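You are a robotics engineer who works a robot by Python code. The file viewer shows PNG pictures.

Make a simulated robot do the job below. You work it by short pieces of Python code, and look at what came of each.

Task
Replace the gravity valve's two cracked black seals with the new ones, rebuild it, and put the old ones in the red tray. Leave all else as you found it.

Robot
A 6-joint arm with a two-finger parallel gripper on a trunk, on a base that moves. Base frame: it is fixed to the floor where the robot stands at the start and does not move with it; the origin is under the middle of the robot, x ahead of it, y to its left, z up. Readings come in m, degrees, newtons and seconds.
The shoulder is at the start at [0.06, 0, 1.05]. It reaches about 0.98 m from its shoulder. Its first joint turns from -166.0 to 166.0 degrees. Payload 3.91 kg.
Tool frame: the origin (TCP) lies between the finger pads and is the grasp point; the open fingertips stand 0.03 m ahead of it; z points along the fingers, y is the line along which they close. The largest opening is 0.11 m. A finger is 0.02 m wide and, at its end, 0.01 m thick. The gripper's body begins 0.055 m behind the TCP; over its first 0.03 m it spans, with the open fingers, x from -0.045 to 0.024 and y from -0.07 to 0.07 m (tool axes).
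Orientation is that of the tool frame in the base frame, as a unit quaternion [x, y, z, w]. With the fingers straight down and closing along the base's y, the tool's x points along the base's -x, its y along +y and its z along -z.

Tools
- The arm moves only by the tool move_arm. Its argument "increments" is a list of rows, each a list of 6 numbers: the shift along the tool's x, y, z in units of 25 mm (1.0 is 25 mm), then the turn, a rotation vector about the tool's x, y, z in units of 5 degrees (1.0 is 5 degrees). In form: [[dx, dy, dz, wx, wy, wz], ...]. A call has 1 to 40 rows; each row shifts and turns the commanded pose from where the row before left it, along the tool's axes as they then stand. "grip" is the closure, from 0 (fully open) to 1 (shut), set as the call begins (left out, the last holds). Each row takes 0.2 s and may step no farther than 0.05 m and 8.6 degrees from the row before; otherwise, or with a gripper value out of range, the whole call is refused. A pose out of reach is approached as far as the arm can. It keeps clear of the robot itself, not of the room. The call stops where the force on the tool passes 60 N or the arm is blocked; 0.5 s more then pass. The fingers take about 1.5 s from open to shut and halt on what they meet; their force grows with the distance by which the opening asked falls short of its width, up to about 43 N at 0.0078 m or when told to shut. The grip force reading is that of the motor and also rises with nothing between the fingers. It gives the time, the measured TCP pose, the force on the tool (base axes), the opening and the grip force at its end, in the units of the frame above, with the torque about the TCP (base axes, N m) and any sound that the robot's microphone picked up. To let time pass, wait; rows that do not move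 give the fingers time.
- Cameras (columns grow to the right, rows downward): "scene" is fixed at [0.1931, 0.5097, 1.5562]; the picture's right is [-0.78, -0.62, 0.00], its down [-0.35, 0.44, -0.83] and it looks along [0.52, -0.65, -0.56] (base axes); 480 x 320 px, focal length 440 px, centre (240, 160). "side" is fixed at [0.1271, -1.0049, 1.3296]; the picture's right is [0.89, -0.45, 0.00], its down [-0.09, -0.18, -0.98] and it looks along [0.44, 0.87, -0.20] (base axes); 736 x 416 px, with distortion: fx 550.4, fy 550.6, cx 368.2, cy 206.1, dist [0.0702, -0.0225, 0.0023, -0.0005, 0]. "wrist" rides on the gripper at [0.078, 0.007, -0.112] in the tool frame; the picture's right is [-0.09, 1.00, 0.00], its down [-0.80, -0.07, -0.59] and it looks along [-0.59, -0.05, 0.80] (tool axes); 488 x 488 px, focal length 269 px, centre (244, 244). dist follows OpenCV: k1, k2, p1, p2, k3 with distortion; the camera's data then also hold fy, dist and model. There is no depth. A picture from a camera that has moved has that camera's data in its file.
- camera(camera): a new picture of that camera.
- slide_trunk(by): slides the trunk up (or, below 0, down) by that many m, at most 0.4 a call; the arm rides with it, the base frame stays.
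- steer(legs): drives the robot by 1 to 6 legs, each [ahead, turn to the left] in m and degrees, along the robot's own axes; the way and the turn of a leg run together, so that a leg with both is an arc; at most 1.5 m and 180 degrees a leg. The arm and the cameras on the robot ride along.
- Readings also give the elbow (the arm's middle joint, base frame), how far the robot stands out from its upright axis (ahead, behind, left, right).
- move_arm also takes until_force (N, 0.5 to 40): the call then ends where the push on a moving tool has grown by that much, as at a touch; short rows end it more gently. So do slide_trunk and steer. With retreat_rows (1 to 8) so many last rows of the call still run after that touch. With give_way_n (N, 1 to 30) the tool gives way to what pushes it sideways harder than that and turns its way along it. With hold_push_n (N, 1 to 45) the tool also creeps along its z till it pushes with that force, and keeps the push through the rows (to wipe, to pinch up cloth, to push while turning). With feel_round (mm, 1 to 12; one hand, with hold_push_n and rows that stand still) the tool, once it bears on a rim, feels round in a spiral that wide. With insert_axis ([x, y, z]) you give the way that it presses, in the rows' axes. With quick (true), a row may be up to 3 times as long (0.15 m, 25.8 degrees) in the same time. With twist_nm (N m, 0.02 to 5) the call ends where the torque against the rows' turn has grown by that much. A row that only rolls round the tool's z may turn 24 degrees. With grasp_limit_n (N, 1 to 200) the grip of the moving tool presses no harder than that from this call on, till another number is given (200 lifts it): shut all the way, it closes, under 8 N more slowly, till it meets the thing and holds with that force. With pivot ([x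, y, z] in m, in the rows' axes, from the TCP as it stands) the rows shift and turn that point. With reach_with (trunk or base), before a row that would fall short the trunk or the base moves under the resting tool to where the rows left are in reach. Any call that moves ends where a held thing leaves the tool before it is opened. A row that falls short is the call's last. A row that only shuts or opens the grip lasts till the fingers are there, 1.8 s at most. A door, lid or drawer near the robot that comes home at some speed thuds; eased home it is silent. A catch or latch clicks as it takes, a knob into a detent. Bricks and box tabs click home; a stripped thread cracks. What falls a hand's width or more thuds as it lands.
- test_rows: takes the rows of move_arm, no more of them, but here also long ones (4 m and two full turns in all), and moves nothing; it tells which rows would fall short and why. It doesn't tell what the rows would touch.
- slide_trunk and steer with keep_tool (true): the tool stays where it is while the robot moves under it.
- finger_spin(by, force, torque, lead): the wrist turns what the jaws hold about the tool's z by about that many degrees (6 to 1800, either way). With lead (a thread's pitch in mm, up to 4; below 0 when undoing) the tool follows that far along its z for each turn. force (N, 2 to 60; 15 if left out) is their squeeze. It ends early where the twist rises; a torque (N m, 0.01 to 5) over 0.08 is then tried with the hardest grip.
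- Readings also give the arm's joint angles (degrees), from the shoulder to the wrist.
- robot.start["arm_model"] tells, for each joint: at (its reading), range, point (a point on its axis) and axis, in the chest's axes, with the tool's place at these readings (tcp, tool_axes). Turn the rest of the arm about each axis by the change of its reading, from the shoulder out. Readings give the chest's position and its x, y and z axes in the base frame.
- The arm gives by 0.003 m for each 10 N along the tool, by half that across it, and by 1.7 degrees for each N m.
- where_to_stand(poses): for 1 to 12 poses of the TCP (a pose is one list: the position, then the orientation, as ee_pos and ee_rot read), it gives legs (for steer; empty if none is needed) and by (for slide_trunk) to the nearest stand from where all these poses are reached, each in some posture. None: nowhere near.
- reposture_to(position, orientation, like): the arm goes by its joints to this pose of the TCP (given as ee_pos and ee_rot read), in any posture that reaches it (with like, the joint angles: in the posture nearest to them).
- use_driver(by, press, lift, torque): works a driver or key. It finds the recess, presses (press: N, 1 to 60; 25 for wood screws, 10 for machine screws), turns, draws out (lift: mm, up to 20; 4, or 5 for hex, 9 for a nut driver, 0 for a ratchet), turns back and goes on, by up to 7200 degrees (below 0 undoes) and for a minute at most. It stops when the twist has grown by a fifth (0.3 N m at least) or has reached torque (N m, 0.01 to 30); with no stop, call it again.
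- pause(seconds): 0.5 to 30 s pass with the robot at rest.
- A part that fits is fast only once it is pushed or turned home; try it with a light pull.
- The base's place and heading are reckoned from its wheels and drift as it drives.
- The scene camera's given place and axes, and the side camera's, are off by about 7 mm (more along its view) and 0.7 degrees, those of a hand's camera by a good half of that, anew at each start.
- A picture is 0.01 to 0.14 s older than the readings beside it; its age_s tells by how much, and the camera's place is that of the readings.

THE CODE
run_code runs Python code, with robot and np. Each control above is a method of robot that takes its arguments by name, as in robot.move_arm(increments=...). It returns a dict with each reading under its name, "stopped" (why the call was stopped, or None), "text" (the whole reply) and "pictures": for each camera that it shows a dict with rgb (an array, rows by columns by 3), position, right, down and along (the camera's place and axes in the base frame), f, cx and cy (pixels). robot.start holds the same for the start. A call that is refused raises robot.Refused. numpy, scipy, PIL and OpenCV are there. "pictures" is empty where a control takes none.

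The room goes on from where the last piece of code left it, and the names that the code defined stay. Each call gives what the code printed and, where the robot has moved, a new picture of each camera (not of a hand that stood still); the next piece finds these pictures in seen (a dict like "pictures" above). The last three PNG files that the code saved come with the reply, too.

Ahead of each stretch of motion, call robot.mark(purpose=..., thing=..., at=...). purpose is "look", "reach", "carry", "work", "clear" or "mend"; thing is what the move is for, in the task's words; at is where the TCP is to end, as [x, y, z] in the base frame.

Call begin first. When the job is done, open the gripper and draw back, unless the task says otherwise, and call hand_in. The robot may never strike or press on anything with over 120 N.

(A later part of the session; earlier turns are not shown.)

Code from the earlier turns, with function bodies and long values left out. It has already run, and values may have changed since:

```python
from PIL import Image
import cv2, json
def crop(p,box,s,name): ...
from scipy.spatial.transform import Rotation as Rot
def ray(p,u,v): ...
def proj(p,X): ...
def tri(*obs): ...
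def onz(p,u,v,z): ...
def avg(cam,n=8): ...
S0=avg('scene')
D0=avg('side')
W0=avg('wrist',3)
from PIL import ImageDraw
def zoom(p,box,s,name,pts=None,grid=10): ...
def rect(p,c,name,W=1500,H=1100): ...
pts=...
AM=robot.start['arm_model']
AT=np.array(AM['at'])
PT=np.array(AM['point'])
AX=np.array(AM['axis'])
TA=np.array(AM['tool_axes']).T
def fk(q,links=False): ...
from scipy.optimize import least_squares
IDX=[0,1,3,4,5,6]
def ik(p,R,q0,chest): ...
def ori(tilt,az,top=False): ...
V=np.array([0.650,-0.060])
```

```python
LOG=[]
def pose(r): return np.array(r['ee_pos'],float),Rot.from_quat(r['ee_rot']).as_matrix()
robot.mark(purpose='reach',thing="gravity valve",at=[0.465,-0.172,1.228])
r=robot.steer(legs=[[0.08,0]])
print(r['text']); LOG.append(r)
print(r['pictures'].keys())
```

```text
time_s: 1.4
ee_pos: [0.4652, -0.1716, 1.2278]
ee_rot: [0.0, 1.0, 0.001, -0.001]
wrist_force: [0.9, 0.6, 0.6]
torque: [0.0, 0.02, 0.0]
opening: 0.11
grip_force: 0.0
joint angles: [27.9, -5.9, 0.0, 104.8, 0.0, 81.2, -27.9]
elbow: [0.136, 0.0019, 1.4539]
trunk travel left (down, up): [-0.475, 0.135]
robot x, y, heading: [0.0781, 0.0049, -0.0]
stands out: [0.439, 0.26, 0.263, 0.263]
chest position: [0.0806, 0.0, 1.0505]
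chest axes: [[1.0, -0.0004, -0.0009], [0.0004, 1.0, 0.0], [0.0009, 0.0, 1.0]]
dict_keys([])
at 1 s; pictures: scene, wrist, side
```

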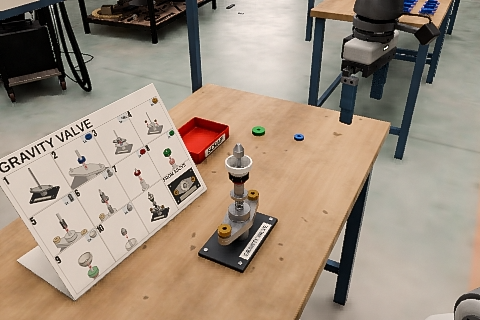

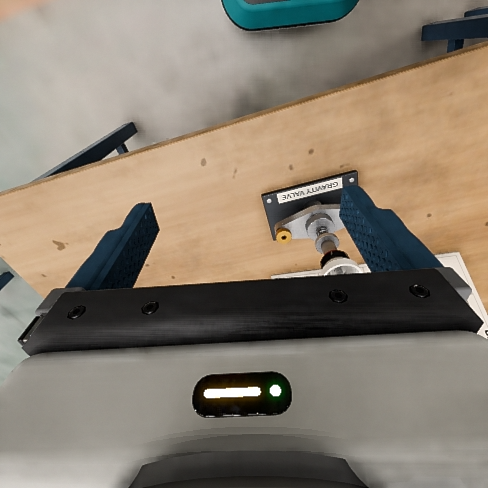

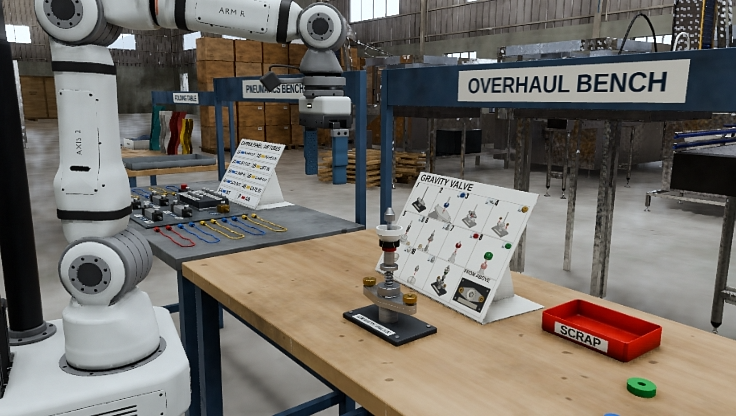

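```python
from scipy.spatial.transform import Slerp
W1=seen['wrist']; SC1=seen['scene']; SD1=seen['side']
CMD={'p':np.array([0.4650,-0.1719,1.2277]),'R':ori(0,0)}
def path(wps,v=0.035,w=8.0,blend=0.02,ease=3,p0=None,R0=None):
    """smooth list of poses from the commanded pose through wps [(p,R)]"""
    P=[CMD['p'] if p0 is None else p0]+[np.array(a[0],float) for a in wps]
    Rs=[CMD['R'] if R0 is None else R0]
    for a in wps: Rs.append(Rs[-1] if a[1] is None else a[1])
    vs=[(a[2] if len(a)>2 else v) for a in wps]
    T=[0]
    for i in range(len(wps)):
        T.append(T[-1]+max(np.linalg.norm(P[i+1]-P[i])/vs[i],np.degrees(Rot.from_matrix(Rs[i].T@Rs[i+1]).magnitude())/w,1e-3))
    T=np.array(T);P=np.array(P);sl=Slerp(T,Rot.from_matrix(np.array(Rs)))
    # constant-rate polyline smoothed by a moving window of 'ease' rows (eases the ends, rounds the corners)
    n=int(np.ceil(T[-1]+ease-1e-6));k=T[-1]/(n-ease) if n>ease else 1
    out=[]
    for j in range(1,n+1):
        ts=np.clip((j-np.linspace(0,ease,21))*k,0,T[-1])
        p=np.stack([np.interp(ts,T,P[:,c]) for c in range(3)],1).mean(0)
        out.append((p,sl(ts).mean().as_matrix()))
    out[-1]=(P[-1],Rs[-1])
    return out
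def rows_of(ps):
    p,R=CMD['p'],CMD['R'];rows=[]
    for q,Q in ps:
        rows.append(list(R.T@(q-p)/0.025)+list(np.degrees(Rot.from_matrix(R.T@Q).as_rotvec())/5));p,R=q,Q
    return [[float(x) for x in r] for r in rows]
def show(r):
    p,R=pose(r)
    print('t',r['time_s'],'p',p,'dp_mm',((p-CMD['p'])*1000).round(1),'dR',np.degrees(Rot.from_matrix(R@CMD['R'].T).as_rotvec()).round(2),'F',r['wrist_force'],'T',r['torque'],'open',r['opening'],'gf',r['grip_force'],'q',r['joint angles'],'stopped',r['stopped'])
    known=('time_s','ee_pos','ee_rot','wrist_force','torque','opening','grip_force','joint angles','elbow','trunk travel','robot x','stands out','chest ')
    for l in r['text'].split('\n'):
        if not l.startswith(known): print('   |',l)
def run(ps,opening=None,still=0,**kw):
    rows=rows_of(ps)+[[0.]*6]*still
    if opening is not None: kw['grip']=float(np.clip(1-opening/0.11,0,1))
    r=robot.move_arm(increments=rows,**kw);LOG.append(r)
    if ps: CMD['p'],CMD['R']=ps[-1]
    show(r);r['cmd']=(CMD['p'].copy(),CMD['R'].copy())
    return r
def go(wps,opening=None,still=0,v=0.035,w=8.0,ease=2,**kw):
    return run(path(wps,v=v,w=w,ease=ease),opening,still,**kw)
def vert(A): return ori(0,A,True)   # fingers down, camera toward azimuth A
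robot.mark(purpose='reach',thing="valve's tip",at=[0.65,-0.06,1.112])
r=go([([0.585,-0.10,1.21],vert(120))],opening=0.06)
print(r['pictures'].keys())
W2=robot.camera(camera='wrist')['pictures']['wrist']; W2['cmd']=r['cmd']
print({k:v for k,v in W2.items() if k!='rgb'})
zoom(W2,(0,0,488,300),3,'a.png',grid=20)
```

```text
t 3.7 p [ 0.5848 -0.0996  1.2078] dp_mm [-0.2  0.4 -2.2] dR [ 0.26 -0.02  0.16] F [0.0, 0.1, -0.1] T [0.01, 0.04, 0.02] open 0.0604 gf 0.0 q [12.7, 7.0, 0.0, 93.3, 0.2, 79.8, 47.2] stopped None
   | joints allow a turn about the tool's z of: [120.0, -220.0]
dict_keys([])
{'position': array([ 0.5522, -0.0294,  1.3208]), 'right': array([0.9057, 0.4238, 0.0013]), 'down': array([ 0.341 , -0.7305,  0.5917]), 'along': array([ 0.2518, -0.5354, -0.8061]), 'f': 269.2, 'cx': 244.0, 'cy': 244.0, 'age_s': 0.039, 'cmd': (array([ 0.585, -0.1  ,  1.21 ]), array([[-0.5  ,  0.866,  0.   ],
       [ 0.866,  0.5  ,  0.   ],
       [ 0.   , -0.   , -1.   ]]))}
at 4 s; pictures: scene, wrist, side, a.png
```

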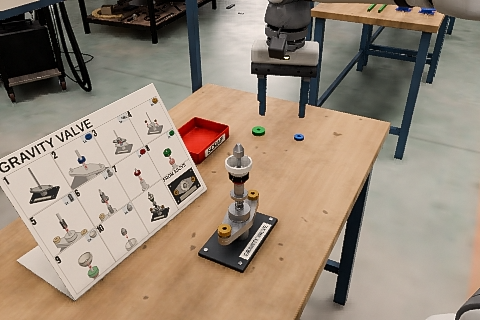

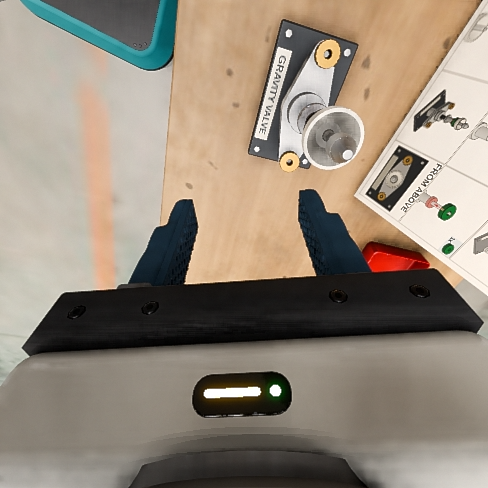

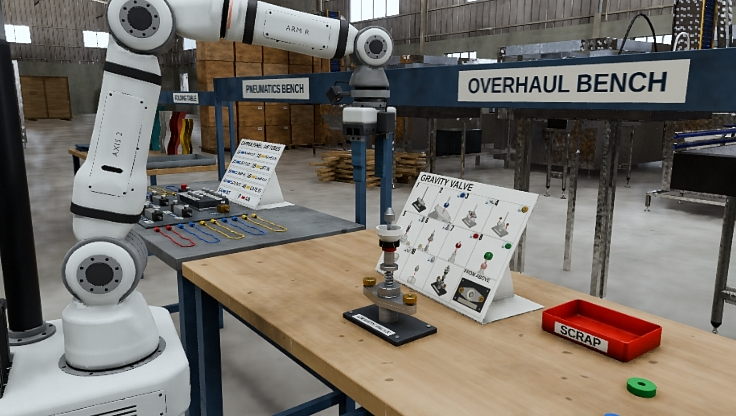

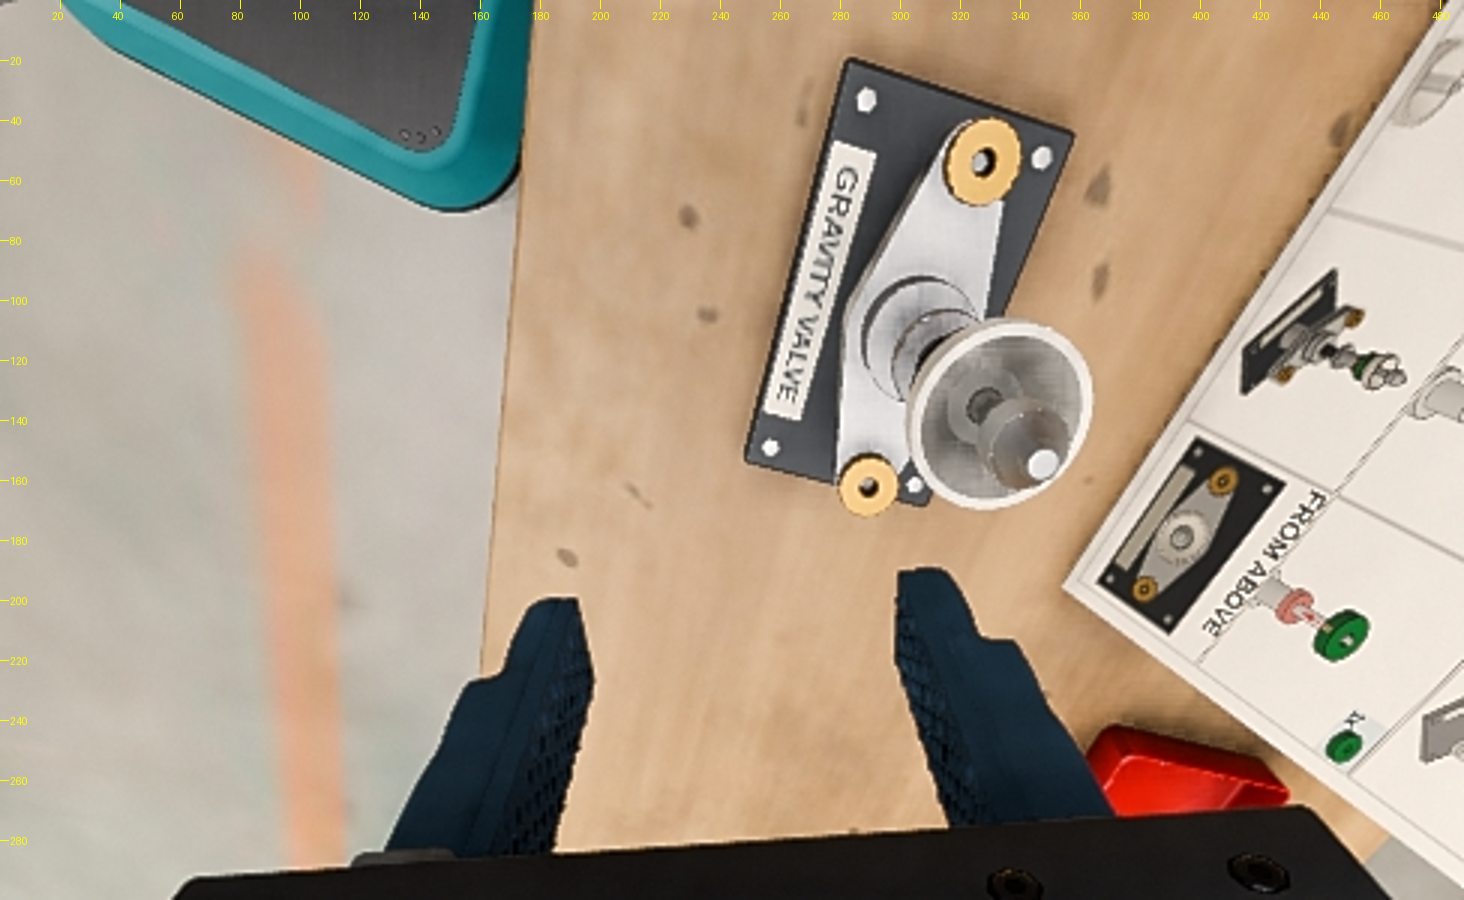

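```python
print(tri((W2,347.5,154.7),(S0,238.5,144),(D0,389.5,207.7)))
print(tri((W2,347.5,154.7),(S0,238.5,144)),tri((W2,347.5,154.7),(D0,389.5,207.7)))
def wr(n=3):
    rs=[robot.camera(camera='wrist') for _ in range(n)]
    q=dict(rs[-1]['pictures']['wrist']);q['rgb']=np.mean([a['pictures']['wrist']['rgb'] for a in rs],0).round().astype(np.uint8)
    q['tcp']=pose(LOG[-1]);q['cmd']=(CMD['p'].copy(),CMD['R'].copy());q['open']=LOG[-1]['opening'];q['q']=LOG[-1]['joint angles']
    return q
print(robot.camera(camera='wrist').keys())
W2['tcp']=pose(LOG[-1]);W1['tcp']=pose(LOG[0]);W0['tcp']=pose(robot.start)
r=go([([0.650,-0.060,1.168],vert(60))],opening=0.045)
W3=wr()
zoom(W3,(0,0,488,300),3,'a.png',grid=20)
for W in (W0,W1,W2,W3):
    p,R=W['tcp'];print(R.T@(W['position']-p),R.T@W['right'],R.T@W['down'],R.T@W['along'])
```

```text
(array([ 0.6526, -0.0591,  1.1068]), [np.float64(0.0038485592154897455), np.float64(0.0047896059612167), np.float64(0.0013310355849407607)])
(array([ 0.6518, -0.0587,  1.1067]), [np.float64(0.004287387014819761), np.float64(0.00428738701481973)]) (array([ 0.6555, -0.057 ,  1.1071]), [np.float64(0.0004828108421053012), np.float64(0.0004828108421056252)])
dict_keys(['stopped', 'text', 'taken', 'pictures'])
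t 6.2 p [ 0.649  -0.0598  1.1692] dp_mm [-1.   0.2  1.2] dR [-0.06  0.1   0.  ] F [0.7, 0.0, -0.1] T [0.01, -0.01, -0.04] open 0.0453 gf 0.0 q [6.7, 15.9, 0.0, 87.7, -0.1, 76.5, 113.4] stopped None
   | joints allow a turn about the tool's z of: [50.0, -280.0]
[ 0.0786  0.007  -0.1122] [-0.088   0.9962  0.0026] [-0.8016 -0.0692 -0.5938] [-0.5913 -0.0542  0.8046]
[ 0.0786  0.0051 -0.1113] [-0.0874  0.9962  0.0014] [-0.7996 -0.0693 -0.5964] [-0.594  -0.0532  0.8027]
[ 0.0775  0.0074 -0.1127] [-0.0885  0.996   0.0008] [-0.8007 -0.0706 -0.5949] [-0.5924 -0.0532  0.8038]
[ 0.077   0.0062 -0.1111] [-0.0879  0.9961 -0.0018] [-0.8007 -0.0719 -0.5946] [-0.5925 -0.0508  0.804 ]
at 6 s; pictures: scene, wrist, side, a.png
```

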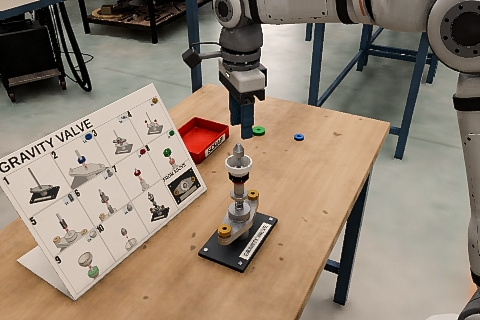

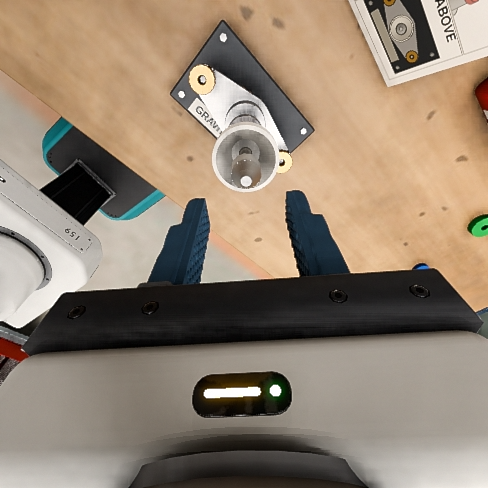

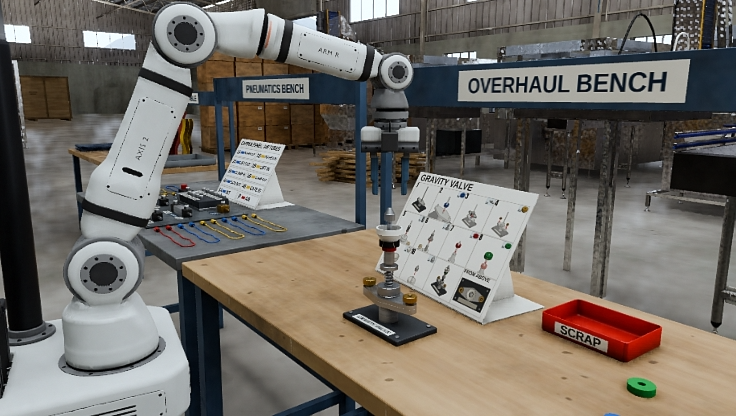

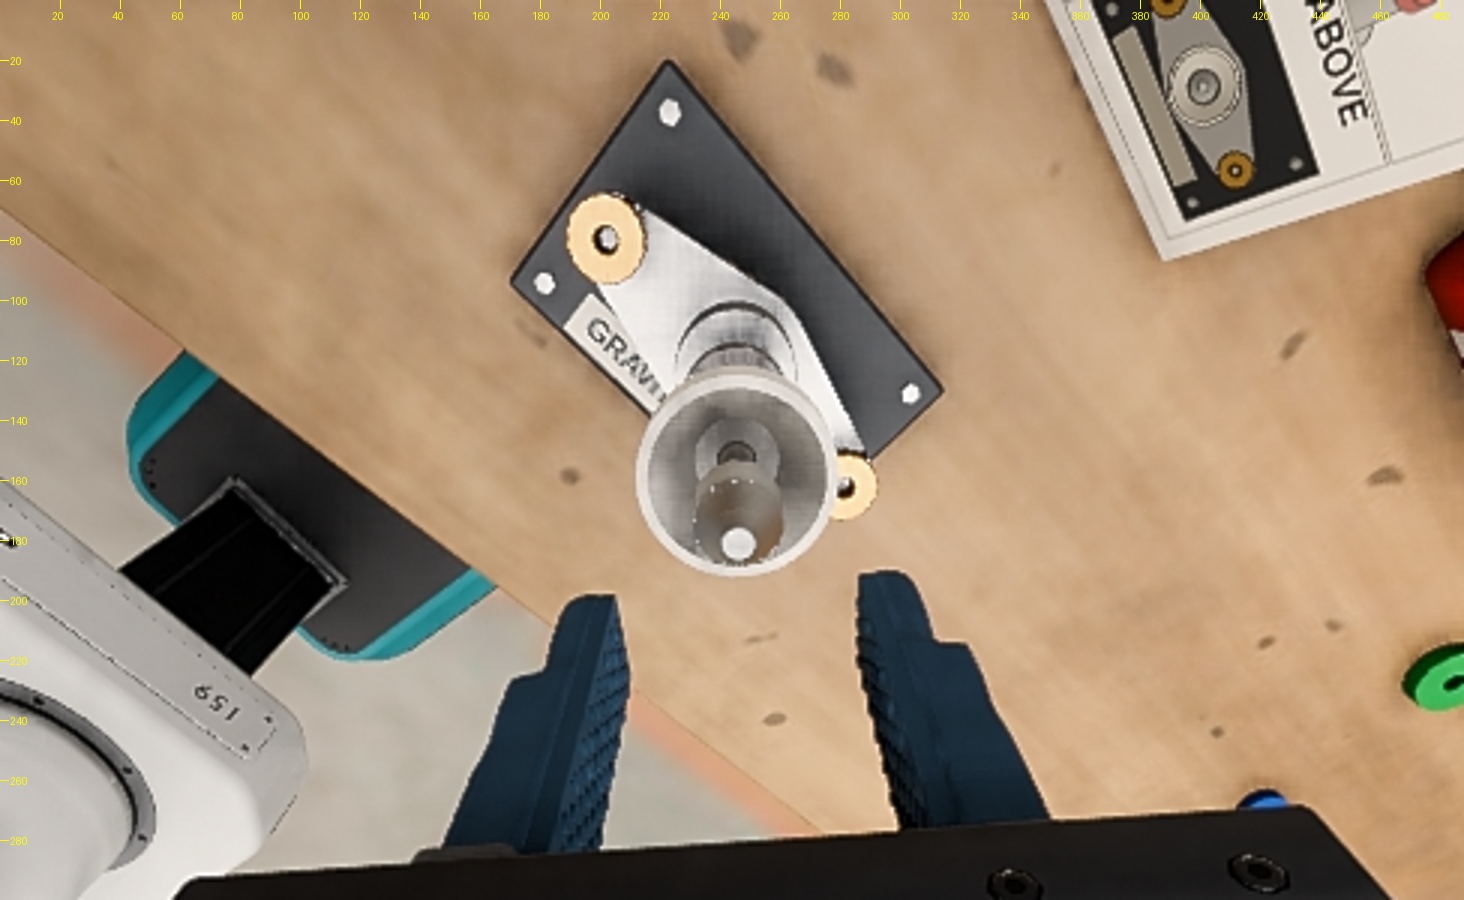

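```python
def blob(p,u,v,rad=5,sign=1,chan=None):
    """sub-pixel centroid of a bright (1) or dark (-1) spot"""
    g=p['rgb'].astype(float);g=g.mean(2) if chan is None else g[...,chan]
    for _ in range(3):
        u0,v0=int(round(u-0.5)),int(round(v-0.5));k=int(rad)+2
        ys,xs=np.mgrid[max(v0-k,0):min(v0+k+1,g.shape[0]),max(u0-k,0):min(u0+k+1,g.shape[1])]
        a=g[ys,xs]*sign;d=np.hypot(xs+.5-u,ys+.5-v)
        bg=np.median(a[(d>rad-0.7)&(d<rad+1)]);pk=a[d<rad-1].max()
        wgt=np.clip((a-bg)/(pk-bg+1e-6)-0.3,0,0.4)*(d<rad)
        u,v=((xs+.5)*wgt).sum()/wgt.sum(),((ys+.5)*wgt).sum()/wgt.sum()
    return u,v
zoom(W1,(0,100,488,300),3,'a.png',grid=20)
zoom(W0,(0,100,488,300),3,'b.png',grid=20)
zoom(W3,(160,100,340,290),6,'c.png',grid=10)
for r in LOG: print(r['trunk travel left (down, up)'],r['chest position'],r['ee_pos'],fk(r['joint angles'])[0])
print([robot.camera(camera='wrist')['pictures']['wrist']['position'] for _ in range(3)], seen['wrist']['position'])
print(robot.camera(camera='wrist')['text'],robot.camera(camera='wrist')['taken'])
```

```text
[-0.475, 0.135] [0.0806, 0.0, 1.0505] [0.4652, -0.1716, 1.2278] [ 0.3847 -0.1719  0.177 ]
[-0.475, 0.135] [0.0783, -0.0009, 1.0492] [0.5848, -0.0996, 1.2078] [ 0.5056 -0.0998  0.1586]
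[-0.475, 0.135] [0.0781, -0.0009, 1.0493] [0.649, -0.0598, 1.1692] [ 0.5704 -0.0604  0.1193]
[array([0.6931, 0.0039, 1.2802]), array([0.6931, 0.0039, 1.2802]), array([0.6931, 0.0039, 1.2802])] [0.6931 0.0039 1.2802]
taken
at 6 s; pictures: a.png, b.png, c.png
```

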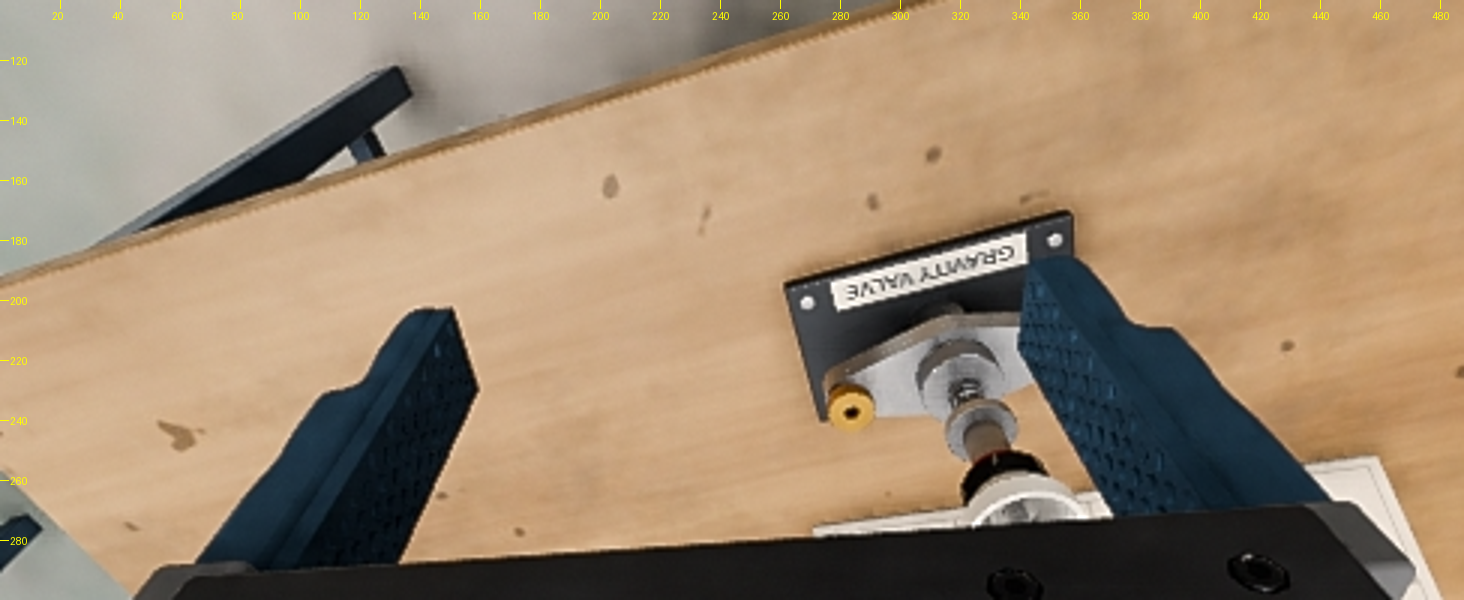

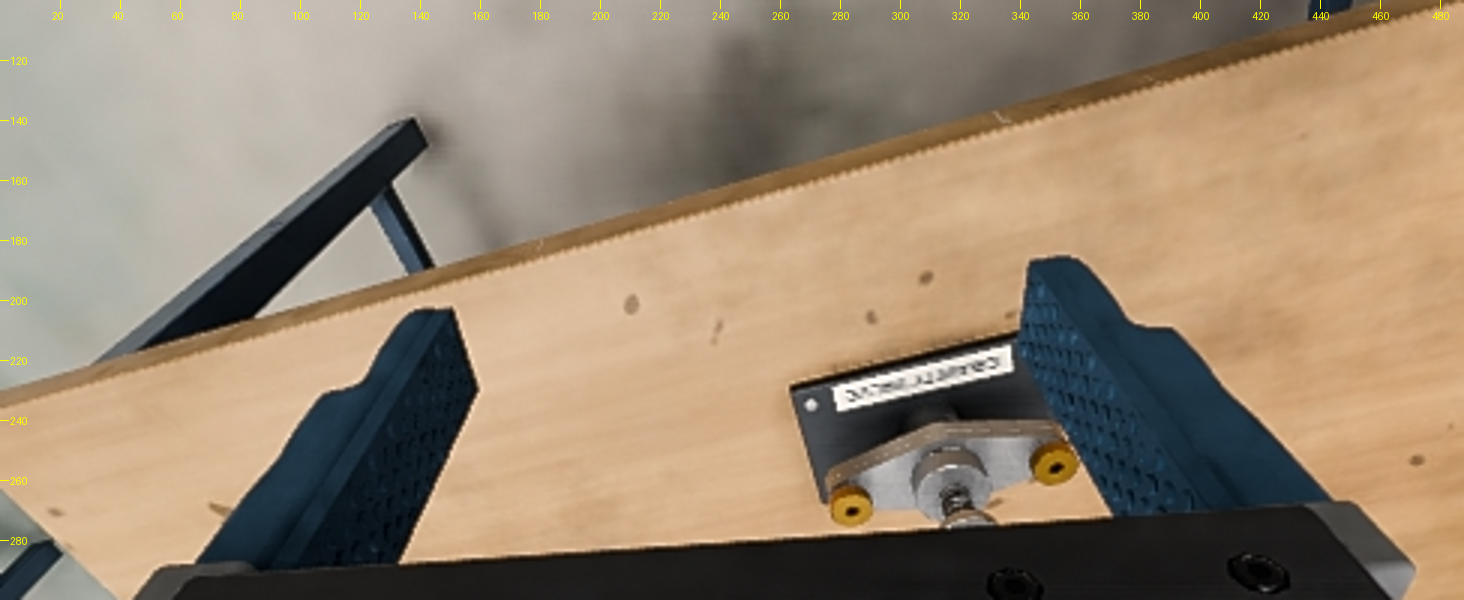

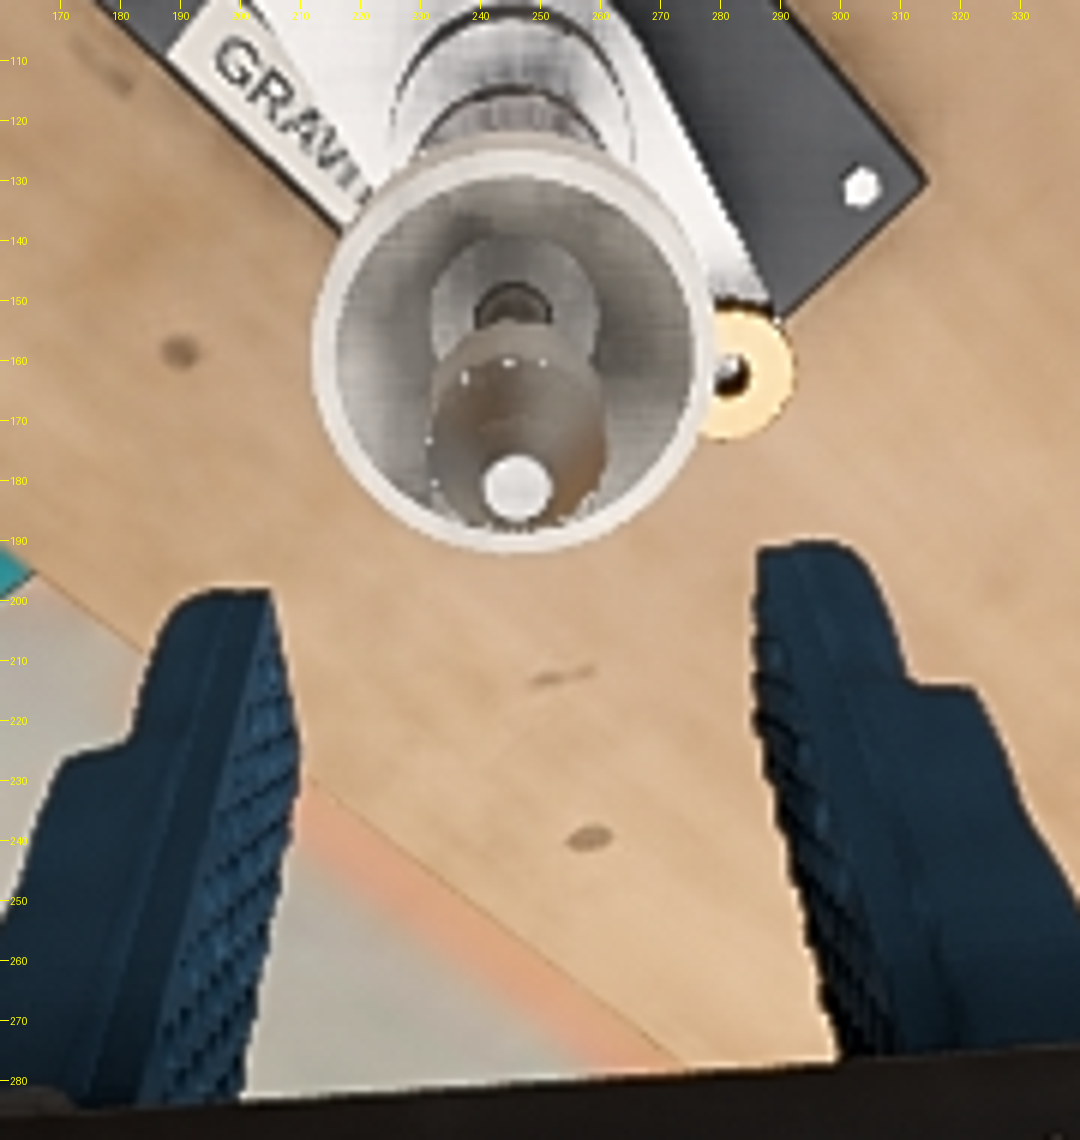

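```python
def camR(p): 
    M=np.stack([p['right'],p['down'],p['along']],1);return Rot.from_matrix(M).as_matrix()
HE_t=np.mean([W['tcp'][1].T@(W['position']-W['tcp'][0]) for W in (W0,W1,W2,W3)],0)
HE_R=Rot.from_matrix([W['tcp'][1].T@camR(W) for W in (W0,W1,W2,W3)]).mean().as_matrix()
def toolpose(W):
    p,R=W['tcp'];R2=camR(W)@HE_R.T;Rm=Rot.from_matrix([R,R2]).mean().as_matrix()
    p2=W['position']-Rm@HE_t
    return (p+p2)/2,Rm
VIEWS={'W0':W0,'W1':W1,'W2':W2,'W3':W3,'S':S0,'D':D0}
OBS=[]
def ob(view,name,u,v,sig=0.4,b=None,rad=5):
    if b: 
        u2,v2=blob(VIEWS[view],u,v,rad,b)
        if np.hypot(u2-u,v2-v)>1.5: print('moved',view,name,u,v,u2,v2)
        u,v=u2,v2
    OBS.append((view,name,u,v,sig))
ob('W0','sFR',270.2,235,b=1,rad=4);ob('W0','k1',308.5,192.5,b=-1);ob('W0','k2',290.3,205.5,b=-1);ob('W0','k3',210.3,201.3,b=-1);ob('W0','nL',352.2,255.8);ob('W0','nR',284.1,270.4)
ob('W1','sFR',269,200.8,b=1,rad=4);ob('W1','sFL',351.7,180,b=1,rad=4);ob('W1','k1',311,151.3,b=-1);ob('W1','k2',290.7,167.2,b=-1);ob('W1','k3',203.4,162,b=-1,rad=6);ob('W1','nR',284,237.5)
ob('W2','sFR',256.8,149,b=1);ob('W2','sFL',288.7,33,b=1,rad=6);ob('W2','sBL',347.3,52.5,b=1,rad=6);ob('W2','sBR',305,161.5,b=1,rad=4.5);ob('W2','k1',229.3,72,b=-1,rad=6);ob('W2','k2',235.7,105,b=-1,rad=6);ob('W2','k3',189,185.7,b=-1,rad=6);ob('W2','tip',347.5,154.7,b=1,rad=7.5)
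ob('W2','nL',327.8,53.7);ob('W2','nR',289.3,162)
ob('W3','sFL',181.5,94.3,b=1,rad=6);ob('W3','sBL',223.2,37.3,b=1,rad=6);ob('W3','sBR',303.4,131.2,b=1);ob('W3','k1',190,158.7,b=-1,rad=6);ob('W3','k3',258.2,239.6,b=-1,rad=6);ob('W3','tip',246.2,181.1)
ob('W3','nL',202.2,79.7);ob('W3','nR',281.6,162.2);ob('W3','green',485.5,227.5,1.0)
ob('S','nL',224.6,228.3);ob('S','nR',252.7,193.2);ob('S','tip',238.5,144.2);ob('S','sFL',240,263);ob('S','sFR',270.8,218.7);ob('S','sBL',205.7,249.5);ob('S','k1',281.3,259,b=-1,rad=4);ob('S','k2',280.5,244.3,b=-1,rad=4);ob('S','green',258.5,129.4)
ob('D','nL',369.5,278.3);ob('D','nR',409.9,295);ob('D','tip',389.5,207.7);ob('D','sFL',350.7,311.8);ob('D','sFR',397,336.7);ob('D','sBR',428.5,326);ob('D','k1',341.7,336,b=-1,rad=4);ob('D','k2',360.8,340.5,b=-1,rad=4);ob('D','green',641.4,383.8)
for nm,s,d in [('cardBR',(206.8,189.5),(482.5,323.5)),('cardTR',(152.7,83),(539.5,194.5)),('trayNR',(229,126),(626,343))]:
    ob('S',nm,*s,0.8);ob('D',nm,*d,0.8)
ob('W2','cardBR',354,195.3,0.8);ob('W3','cardBR',388.5,86.8,0.8)
FING=[(0.11,1,-1,150.5,202.7),(0.11,-1,-1,159.3,229.5),(0.11,1,1,343,186.8),(0.11,-1,1,339.3,215),
(0.045,1,-1,204.8,198.2),(0.045,-1,-1,209.8,225.5),(0.045,1,1,286.2,191.3),(0.045,-1,1,285.3,219),
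(0.06,1,-1,192.2,199.3),(0.06,-1,-1,197.7,226.5),(0.06,1,1,299.3,190.2),(0.06,-1,1,298.3,218)]
def mk(p,t,R):
    q=dict(p);q['position']=t;q['right'],q['down'],q['along']=R.T;return q
rv=lambda a:Rot.from_rotvec(a).as_matrix()
CAL={}
def bundle(verbose=True):
    global PTS,CV
    vs=list(VIEWS);names=sorted({o[1] for o in OBS});names=[n for n in names if sum(o[1]==n for o in OBS)>1]
    obs=[o for o in OBS if o[1] in names]
    X0=np.array([tri(*[(VIEWS[o[0]],o[2],o[3]) for o in obs if o[1]==n])[0] for n in names])
    tp={v:toolpose(VIEWS[v]) for v in vs if v[0]=='W'}
    def unpack(x):
        he_t=HE_t+x[:3];he_R=HE_R@rv(x[3:6]);cams={};tools={}
        for i,v in enumerate(vs):
            d=x[9+6*i:15+6*i]
            if v[0]=='W':
                p,R=tp[v];p=p+d[:3];R=rv(d[3:])@R;tools[v]=(p,R);cams[v]=mk(VIEWS[v],p+R@he_t,R@he_R)
            else: cams[v]=mk(VIEWS[v],VIEWS[v]['position']+d[:3],rv(d[3:])@camR(VIEWS[v]))
        return he_t,he_R,cams,tools,x[9+6*len(vs):].reshape(-1,3)
    byv={v:[o for o in obs if o[0]==v] for v in vs}
    def f(x):
        he_t,he_R,cams,tools,X=unpack(x);res=[]
        for v in vs:
            if byv[v]:
                a=np.array([o[2:] for o in byv[v]]);res.append(((proj(cams[v],X[[names.index(o[1]) for o in byv[v]]])-a[:,:2])/a[:,2:]).ravel())
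        c=mk(W0,he_t,he_R);F=np.array(FING)
        Xf=np.stack([F[:,1]*(0.01+x[6]),F[:,2]*(F[:,0]/2+x[7]),0.03+x[8]+0*F[:,0]],1)
        res.append(((proj(c,Xf)-F[:,3:])/np.where(F[:,1:2]>0,0.5,1.2)).ravel())
        res+= [x[:3]/0.004,x[3:6]/0.007,x[6:9]/np.array([0.001,0.0005,0.001])]
        for i,v in enumerate(vs):
            d=x[9+6*i:15+6*i]
            s=(0.002,0.004) if v=='W0' else (0.0004,0.0015) if v[0]=='W' else (0.008,0.012)
            res+=[d[:3]/s[0],d[3:]/s[1]]
        return np.concatenate(res)
    r=least_squares(f,np.r_[np.zeros(9+6*len(vs)),X0.ravel()],loss='soft_l1',f_scale=2,x_scale=0.001)
    he_t,he_R,CV,tools,X=unpack(r.x);PTS=dict(zip(names,X));CAL.update(t=he_t,R=he_R,tools=tools,fing=r.x[6:9])
    sd=np.sqrt(np.diag(np.linalg.inv(r.jac.T@r.jac)))
    print('cost',r.cost,len(r.fun)-len(r.x),'he dt',r.x[:3]*1000,'sd',sd[:3]*1000,'dR',np.degrees(r.x[3:6]),'fing',r.x[6:9]*1000)
    if verbose:
        for i,v in enumerate(vs): print(v,(r.x[9+6*i:12+6*i]*1000).round(1),np.degrees(r.x[12+6*i:15+6*i]).round(2))
    for i,n in enumerate(names): print(n,X[i],(sd[9+6*len(vs)+3*i:][:3]*1000).round(1))
    for o in obs:
        e=proj(CV[o[0]],PTS[o[1]])[0]-o[2:4]
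        if np.linalg.norm(e)>2.2*o[4]: print('  res',o[:2],e)
bundle()
```

```text
moved W2 sBR 305 161.5 306.19282816713695 160.58543356804276
moved W2 tip 347.5 154.7 348.86264398073104 155.9322718701338
cost 19.666841735969165 96 he dt [ 0.0346 -0.7138 -1.3737] sd [0.7385 0.3208 1.3053] dR [ 0.5335 -0.068   0.0555] fing [-0.5951  1.1838  0.2343]
W0 [ 0.7  0.2 -0. ] [ 0.02 -0.05  0.  ]
W1 [-0.   0.1 -0.1] [0.   0.01 0.02]
W2 [-0.3  0.2 -0. ] [-0.02  0.03 -0.04]
W3 [ 0.2 -0.2  0. ] [ 0.01 -0.03  0.04]
S [ 5.4 -3.   5.4] [ 0.28 -0.06  0.2 ]
D [2.  0.6 4. ] [-0.05 -0.09  0.26]
cardBR [ 0.8279 -0.1415  0.8644] [1.5 1.2 2.8]
cardTR [ 0.9764 -0.1285  1.1242] [2.7 2.3 2.3]
green [ 0.8972 -0.4573  0.874 ] [2.  2.  2.8]
k1 [ 0.543  -0.062   0.8618] [0.7 0.7 2.1]
k2 [ 0.569  -0.0968  0.8616] [0.7 0.7 2.2]
k3 [ 0.5451 -0.2537  0.8617] [0.7 0.8 2.6]
nL [0.6398 0.008  0.9447] [0.6 0.8 1.9]
nR [ 0.6643 -0.119   0.9452] [0.6 0.6 1.9]
sBL [0.6785 0.027  0.8756] [0.8 1.  2.3]
sBR [ 0.7076 -0.1226  0.8752] [0.8 0.8 2.3]
sFL [0.5965 0.0115 0.876 ] [0.7 0.9 2.1]
sFR [ 0.6254 -0.1395  0.8757] [0.7 0.7 2.2]
tip [ 0.6528 -0.0554  1.1116] [0.4 0.5 1.4]
trayNR [ 0.953  -0.3816  0.9002] [3.  2.5 3.1]
  res ('W2', 'sBR') [-0.842   0.4225]
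at 6 s; pictures: none, as the robot has not moved
```

```python
OBS[:]=[o for o in OBS if not(o[0]=='W2' and o[1] in('sBR','tip'))]
ob('W2','sBR',305,161.5);ob('W2','tip',347.6,154.7)
bundle(False)
V=PTS['tip'][:2].copy()
def ortho(p,c,z0,z1,half,res=0.0002,name=None):
    """resample a picture on the vertical plane through c that faces the camera"""
    n=np.array([*(p['position'][:2]-c),0]);n/=np.linalg.norm(n);l=np.cross([0,0,1],n)
    a=np.arange(-half,half,res);z=np.arange(z1,z0,-res);A,Z=np.meshgrid(a,z)
    X=np.array([*c,0])+A[...,None]*l+Z[...,None]*np.array([0,0,1.])
    uv=proj(p,X.reshape(-1,3)).reshape(*A.shape,2).astype(np.float32)-0.5
    im=Image.fromarray(cv2.remap(p['rgb'],uv[...,0],uv[...,1],cv2.INTER_CUBIC));d=ImageDraw.Draw(im)
    for zz in np.arange(np.ceil(z0*200)/200,z1,0.005):
        y=(z1-zz)/res;d.line([(0,y),(12,y)],fill=(255,255,0));d.text((14,y-5),'%.3f'%zz,fill=(255,255,0));d.line([(half/res-2,y),(half/res+2,y)],fill=(0,255,255))
    for aa in np.arange(-np.floor(half*100)/100,half,0.01):
        x=(aa+half)/res;d.line([(x,0),(x,10)],fill=(255,255,0));d.text((x-6,12),'%d'%round(aa*1000),fill=(255,255,0))
    if name: im.save(name)
    return im
ortho(CV['D'],V,0.87,1.125,0.06,name='a.png')
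ortho(CV['S'],V,0.87,1.125,0.06,name='b.png')
ortho(CV['W1'],V,0.87,1.125,0.06,name='c.png')
```

```text
cost 12.233816427352064 96 he dt [-0.5025 -0.8187 -1.2545] sd [0.7298 0.3168 1.2998] dR [ 0.6676 -0.0596  0.1   ] fing [-0.6422  1.0964  0.1826]
cardBR [ 0.8284 -0.1416  0.8631] [1.4 1.1 2.8]
cardTR [ 0.9764 -0.1291  1.1236] [2.7 2.3 2.3]
green [ 0.8974 -0.4579  0.8727] [2.  2.  2.8]
k1 [ 0.5429 -0.0616  0.8601] [0.7 0.7 2.1]
k2 [ 0.569  -0.0965  0.8598] [0.7 0.7 2.1]
k3 [ 0.5449 -0.2538  0.86  ] [0.7 0.8 2.5]
nL [0.64   0.0083 0.9434] [0.6 0.8 1.9]
nR [ 0.6643 -0.119   0.9439] [0.6 0.6 1.9]
sBL [0.6788 0.0275 0.8745] [0.8 0.9 2.3]
sBR [ 0.7075 -0.1234  0.8738] [0.8 0.7 2.3]
sFL [0.5966 0.0119 0.8744] [0.7 0.9 2.1]
sFR [ 0.6255 -0.1394  0.8741] [0.7 0.7 2.2]
tip [ 0.6523 -0.0556  1.1102] [0.4 0.5 1.3]
trayNR [ 0.9532 -0.3823  0.8991] [3.  2.5 3.1]
at 6 s; pictures: a.png, b.png, c.png
```

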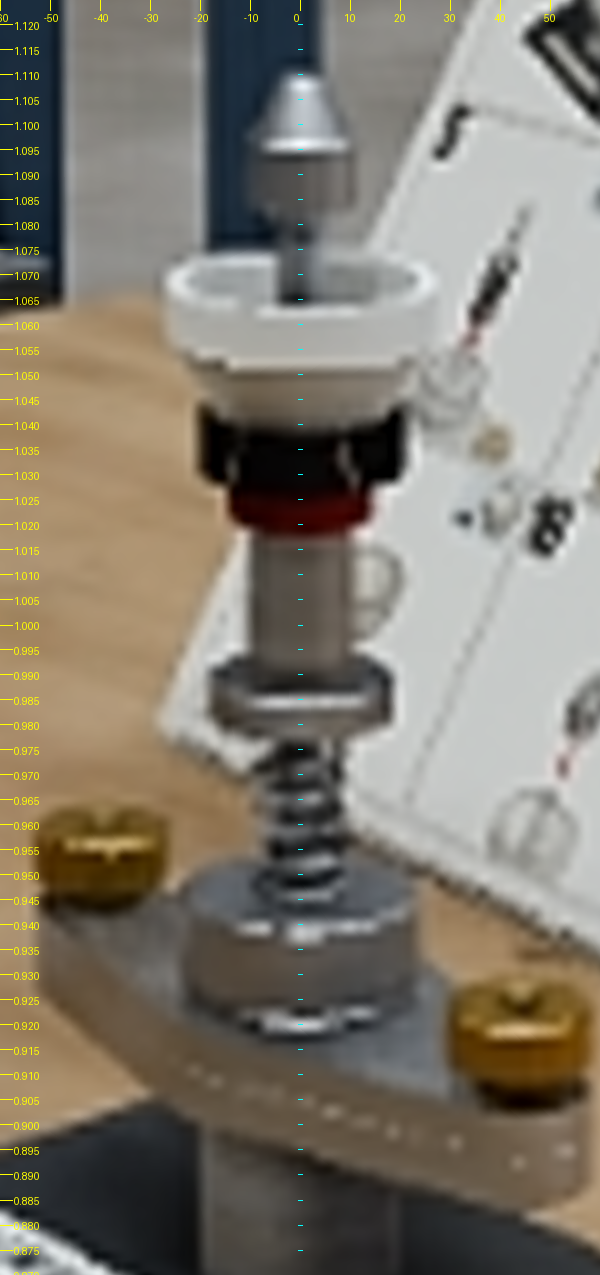

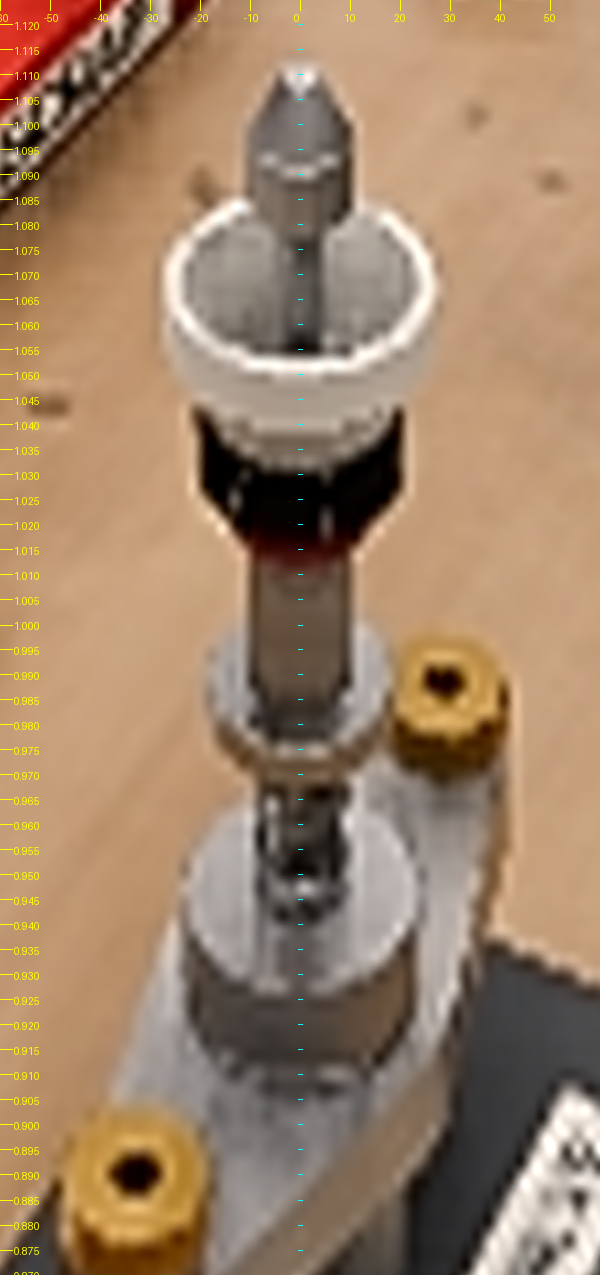

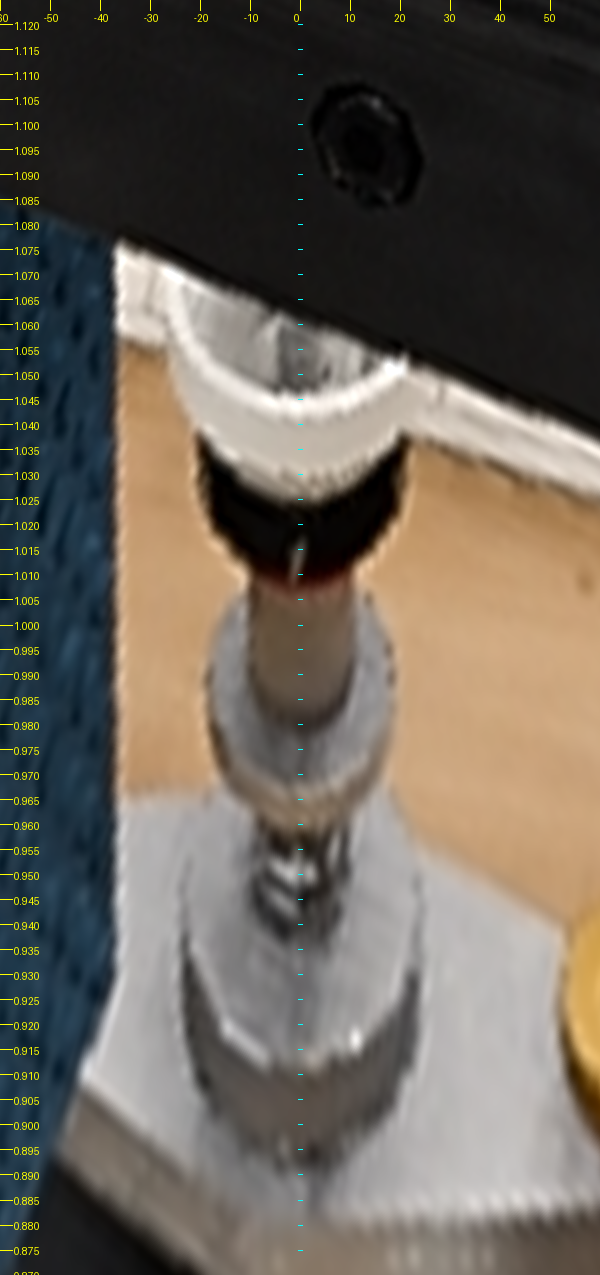

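```python
V=np.array([0.6523,-0.0556]);TZ=0.860
robot.mark(purpose='reach',thing="valve's tip",at=[*V,1.116])
r=go([([*V,1.14],None),([*V,1.116],None,0.012)],opening=0.036,v=0.02)
W4=wr()
zoom(W4,(140,20,360,290),4,'a.png',grid=20)
def calcam(W,tool=None):
    p,R=toolpose(W) if tool is None else tool
    return mk(W,p+R@CAL['t'],R@CAL['R'])
print(toolpose(W4)[0],fk(r['joint angles'])[0],r['chest position'])
c=calcam(W4)
for n in ('tip','sFL','sBL','sBR','nL','k1','k3'): print(n,proj(c,PTS[n]))
```

```text
t 7.6 p [ 0.6505 -0.0555  1.1148] dp_mm [-1.8  0.1 -1.2] dR [-0.06  0.1   0.  ] F [0.5, 0.1, 0.0] T [0.02, -0.05, -0.03] open 0.0365 gf 0.0 q [6.1, 17.6, 0.0, 93.8, -0.1, 68.7, 113.9] stopped None
   | joints allow a turn about the tool's z of: [50.0, -280.0]
[ 0.6505 -0.0562  1.115 ] [ 0.5719 -0.0551  0.0652] [0.0782, -0.0009, 1.0493]
tip [[248.8033 229.8309]]
sFL [[174.6745 104.361 ]]
sBL [[221.5455  40.545 ]]
sBR [[311.78   144.9201]]
nL [[196.0987  90.358 ]]
k1 [[185.4055 174.0476]]
k3 [[260.5059 259.2179]]
at 8 s; pictures: scene, wrist, side, a.png
```

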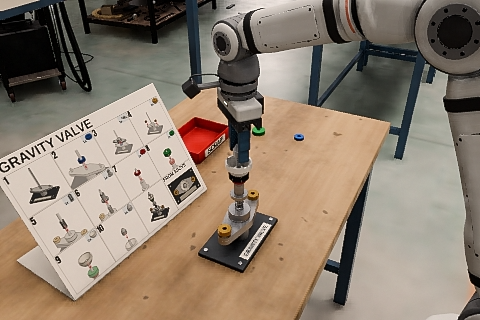

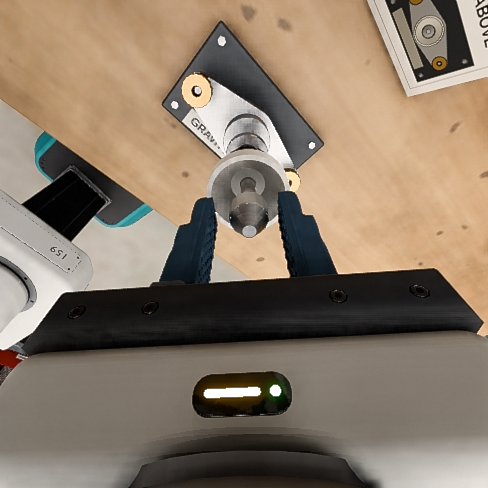

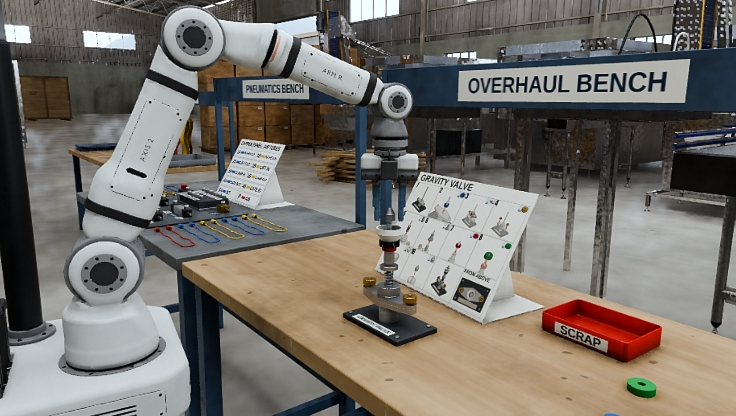

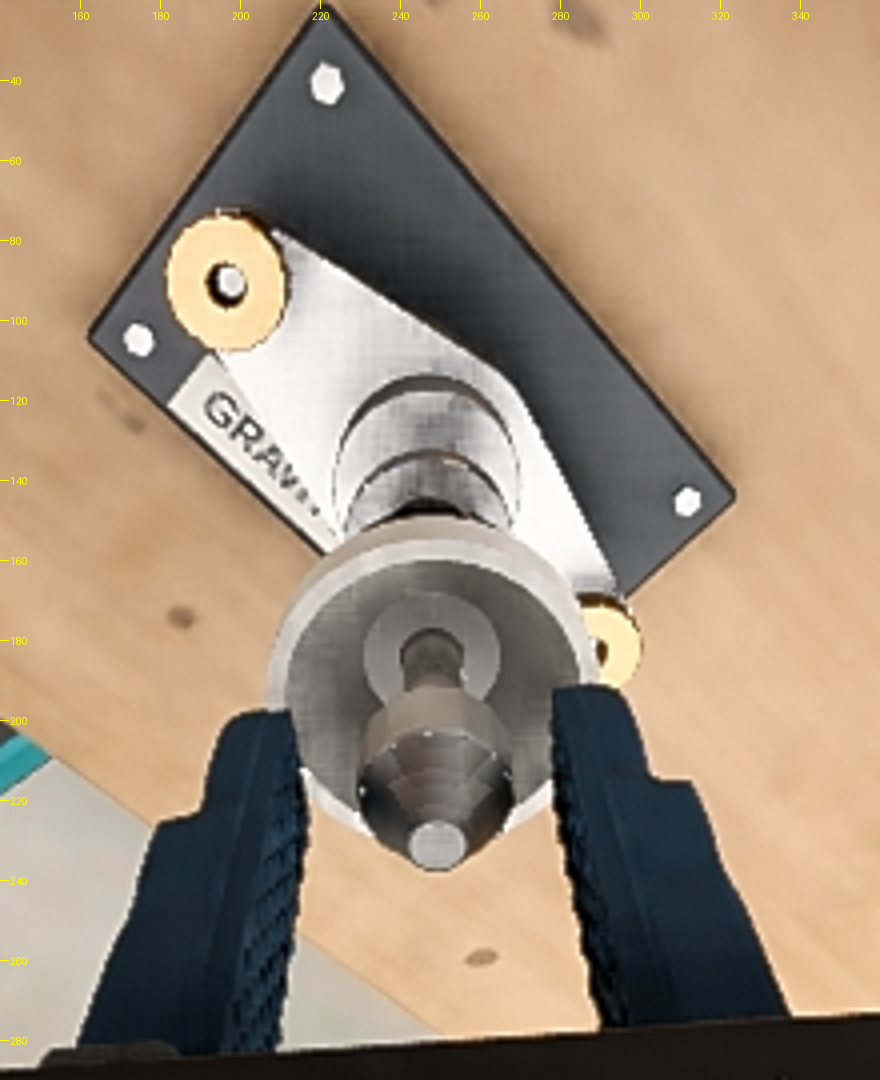

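```python
VIEWS['W4']=W4
for n,b,rad in (('sFL',1,6.5),('sBL',1,7),('sBR',1,6),('k1',-1,6),('k3',-1,6)):
    ob('W4',n,*proj(c,PTS[n])[0],b=b,rad=rad)
ob('W4','tip',249.3,231.2);ob('W4','nL',196.7,90.9)
bundle()
p,R=CAL['tools']['W4'];print(p,R.T@(PTS['tip']-p))
```

```text
cost 13.422412074856947 110 he dt [-0.5247 -0.808  -1.0731] sd [0.7105 0.2923 1.2796] dR [ 0.6383 -0.069   0.1182] fing [-0.6566  1.0545  0.1636]
W0 [ 0.8  0.2 -0. ] [ 0.02 -0.06 -0.01]
W1 [-0.   0.  -0.1] [-0.    0.    0.02]
W2 [-0.1 -0.1  0.1] [-0.01  0.05 -0.04]
W3 [ 0.1 -0.2  0.1] [-0.01 -0.03  0.01]
S [ 4.7 -3.2  3.7] [ 0.33 -0.2   0.12]
D [0.7 1.1 2.7] [-0.06 -0.14  0.21]
W4 [ 0.   0.3 -0.1] [ 0.   -0.01  0.02]
cardBR [ 0.828  -0.1418  0.8638] [1.3 1.1 2.6]
cardTR [ 0.9758 -0.1294  1.1239] [2.6 2.3 2.3]
green [ 0.8968 -0.4577  0.8735] [1.9 1.9 2.6]
k1 [ 0.543  -0.0619  0.8609] [0.6 0.6 1.9]
k2 [ 0.569  -0.0967  0.8606] [0.6 0.6 2. ]
k3 [ 0.5449 -0.2536  0.8607] [0.7 0.8 2.2]
nL [0.6401 0.0079 0.9439] [0.5 0.6 1.7]
nR [ 0.6642 -0.1192  0.9444] [0.5 0.5 1.8]
sBL [0.6787 0.027  0.8752] [0.6 0.8 2.1]
sBR [ 0.7073 -0.1237  0.8746] [0.6 0.6 2.1]
sFL [0.5966 0.0115 0.8753] [0.6 0.7 1.9]
sFR [ 0.6254 -0.1396  0.8748] [0.6 0.6 2. ]
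tip [ 0.6522 -0.0558  1.1105] [0.3 0.4 1.2]
trayNR [ 0.9526 -0.3822  0.8997] [2.9 2.4 2.9]
[ 0.6506 -0.056   1.1148] [0.001  0.0014 0.0043]
at 8 s; pictures: none, as the robot has not moved
```

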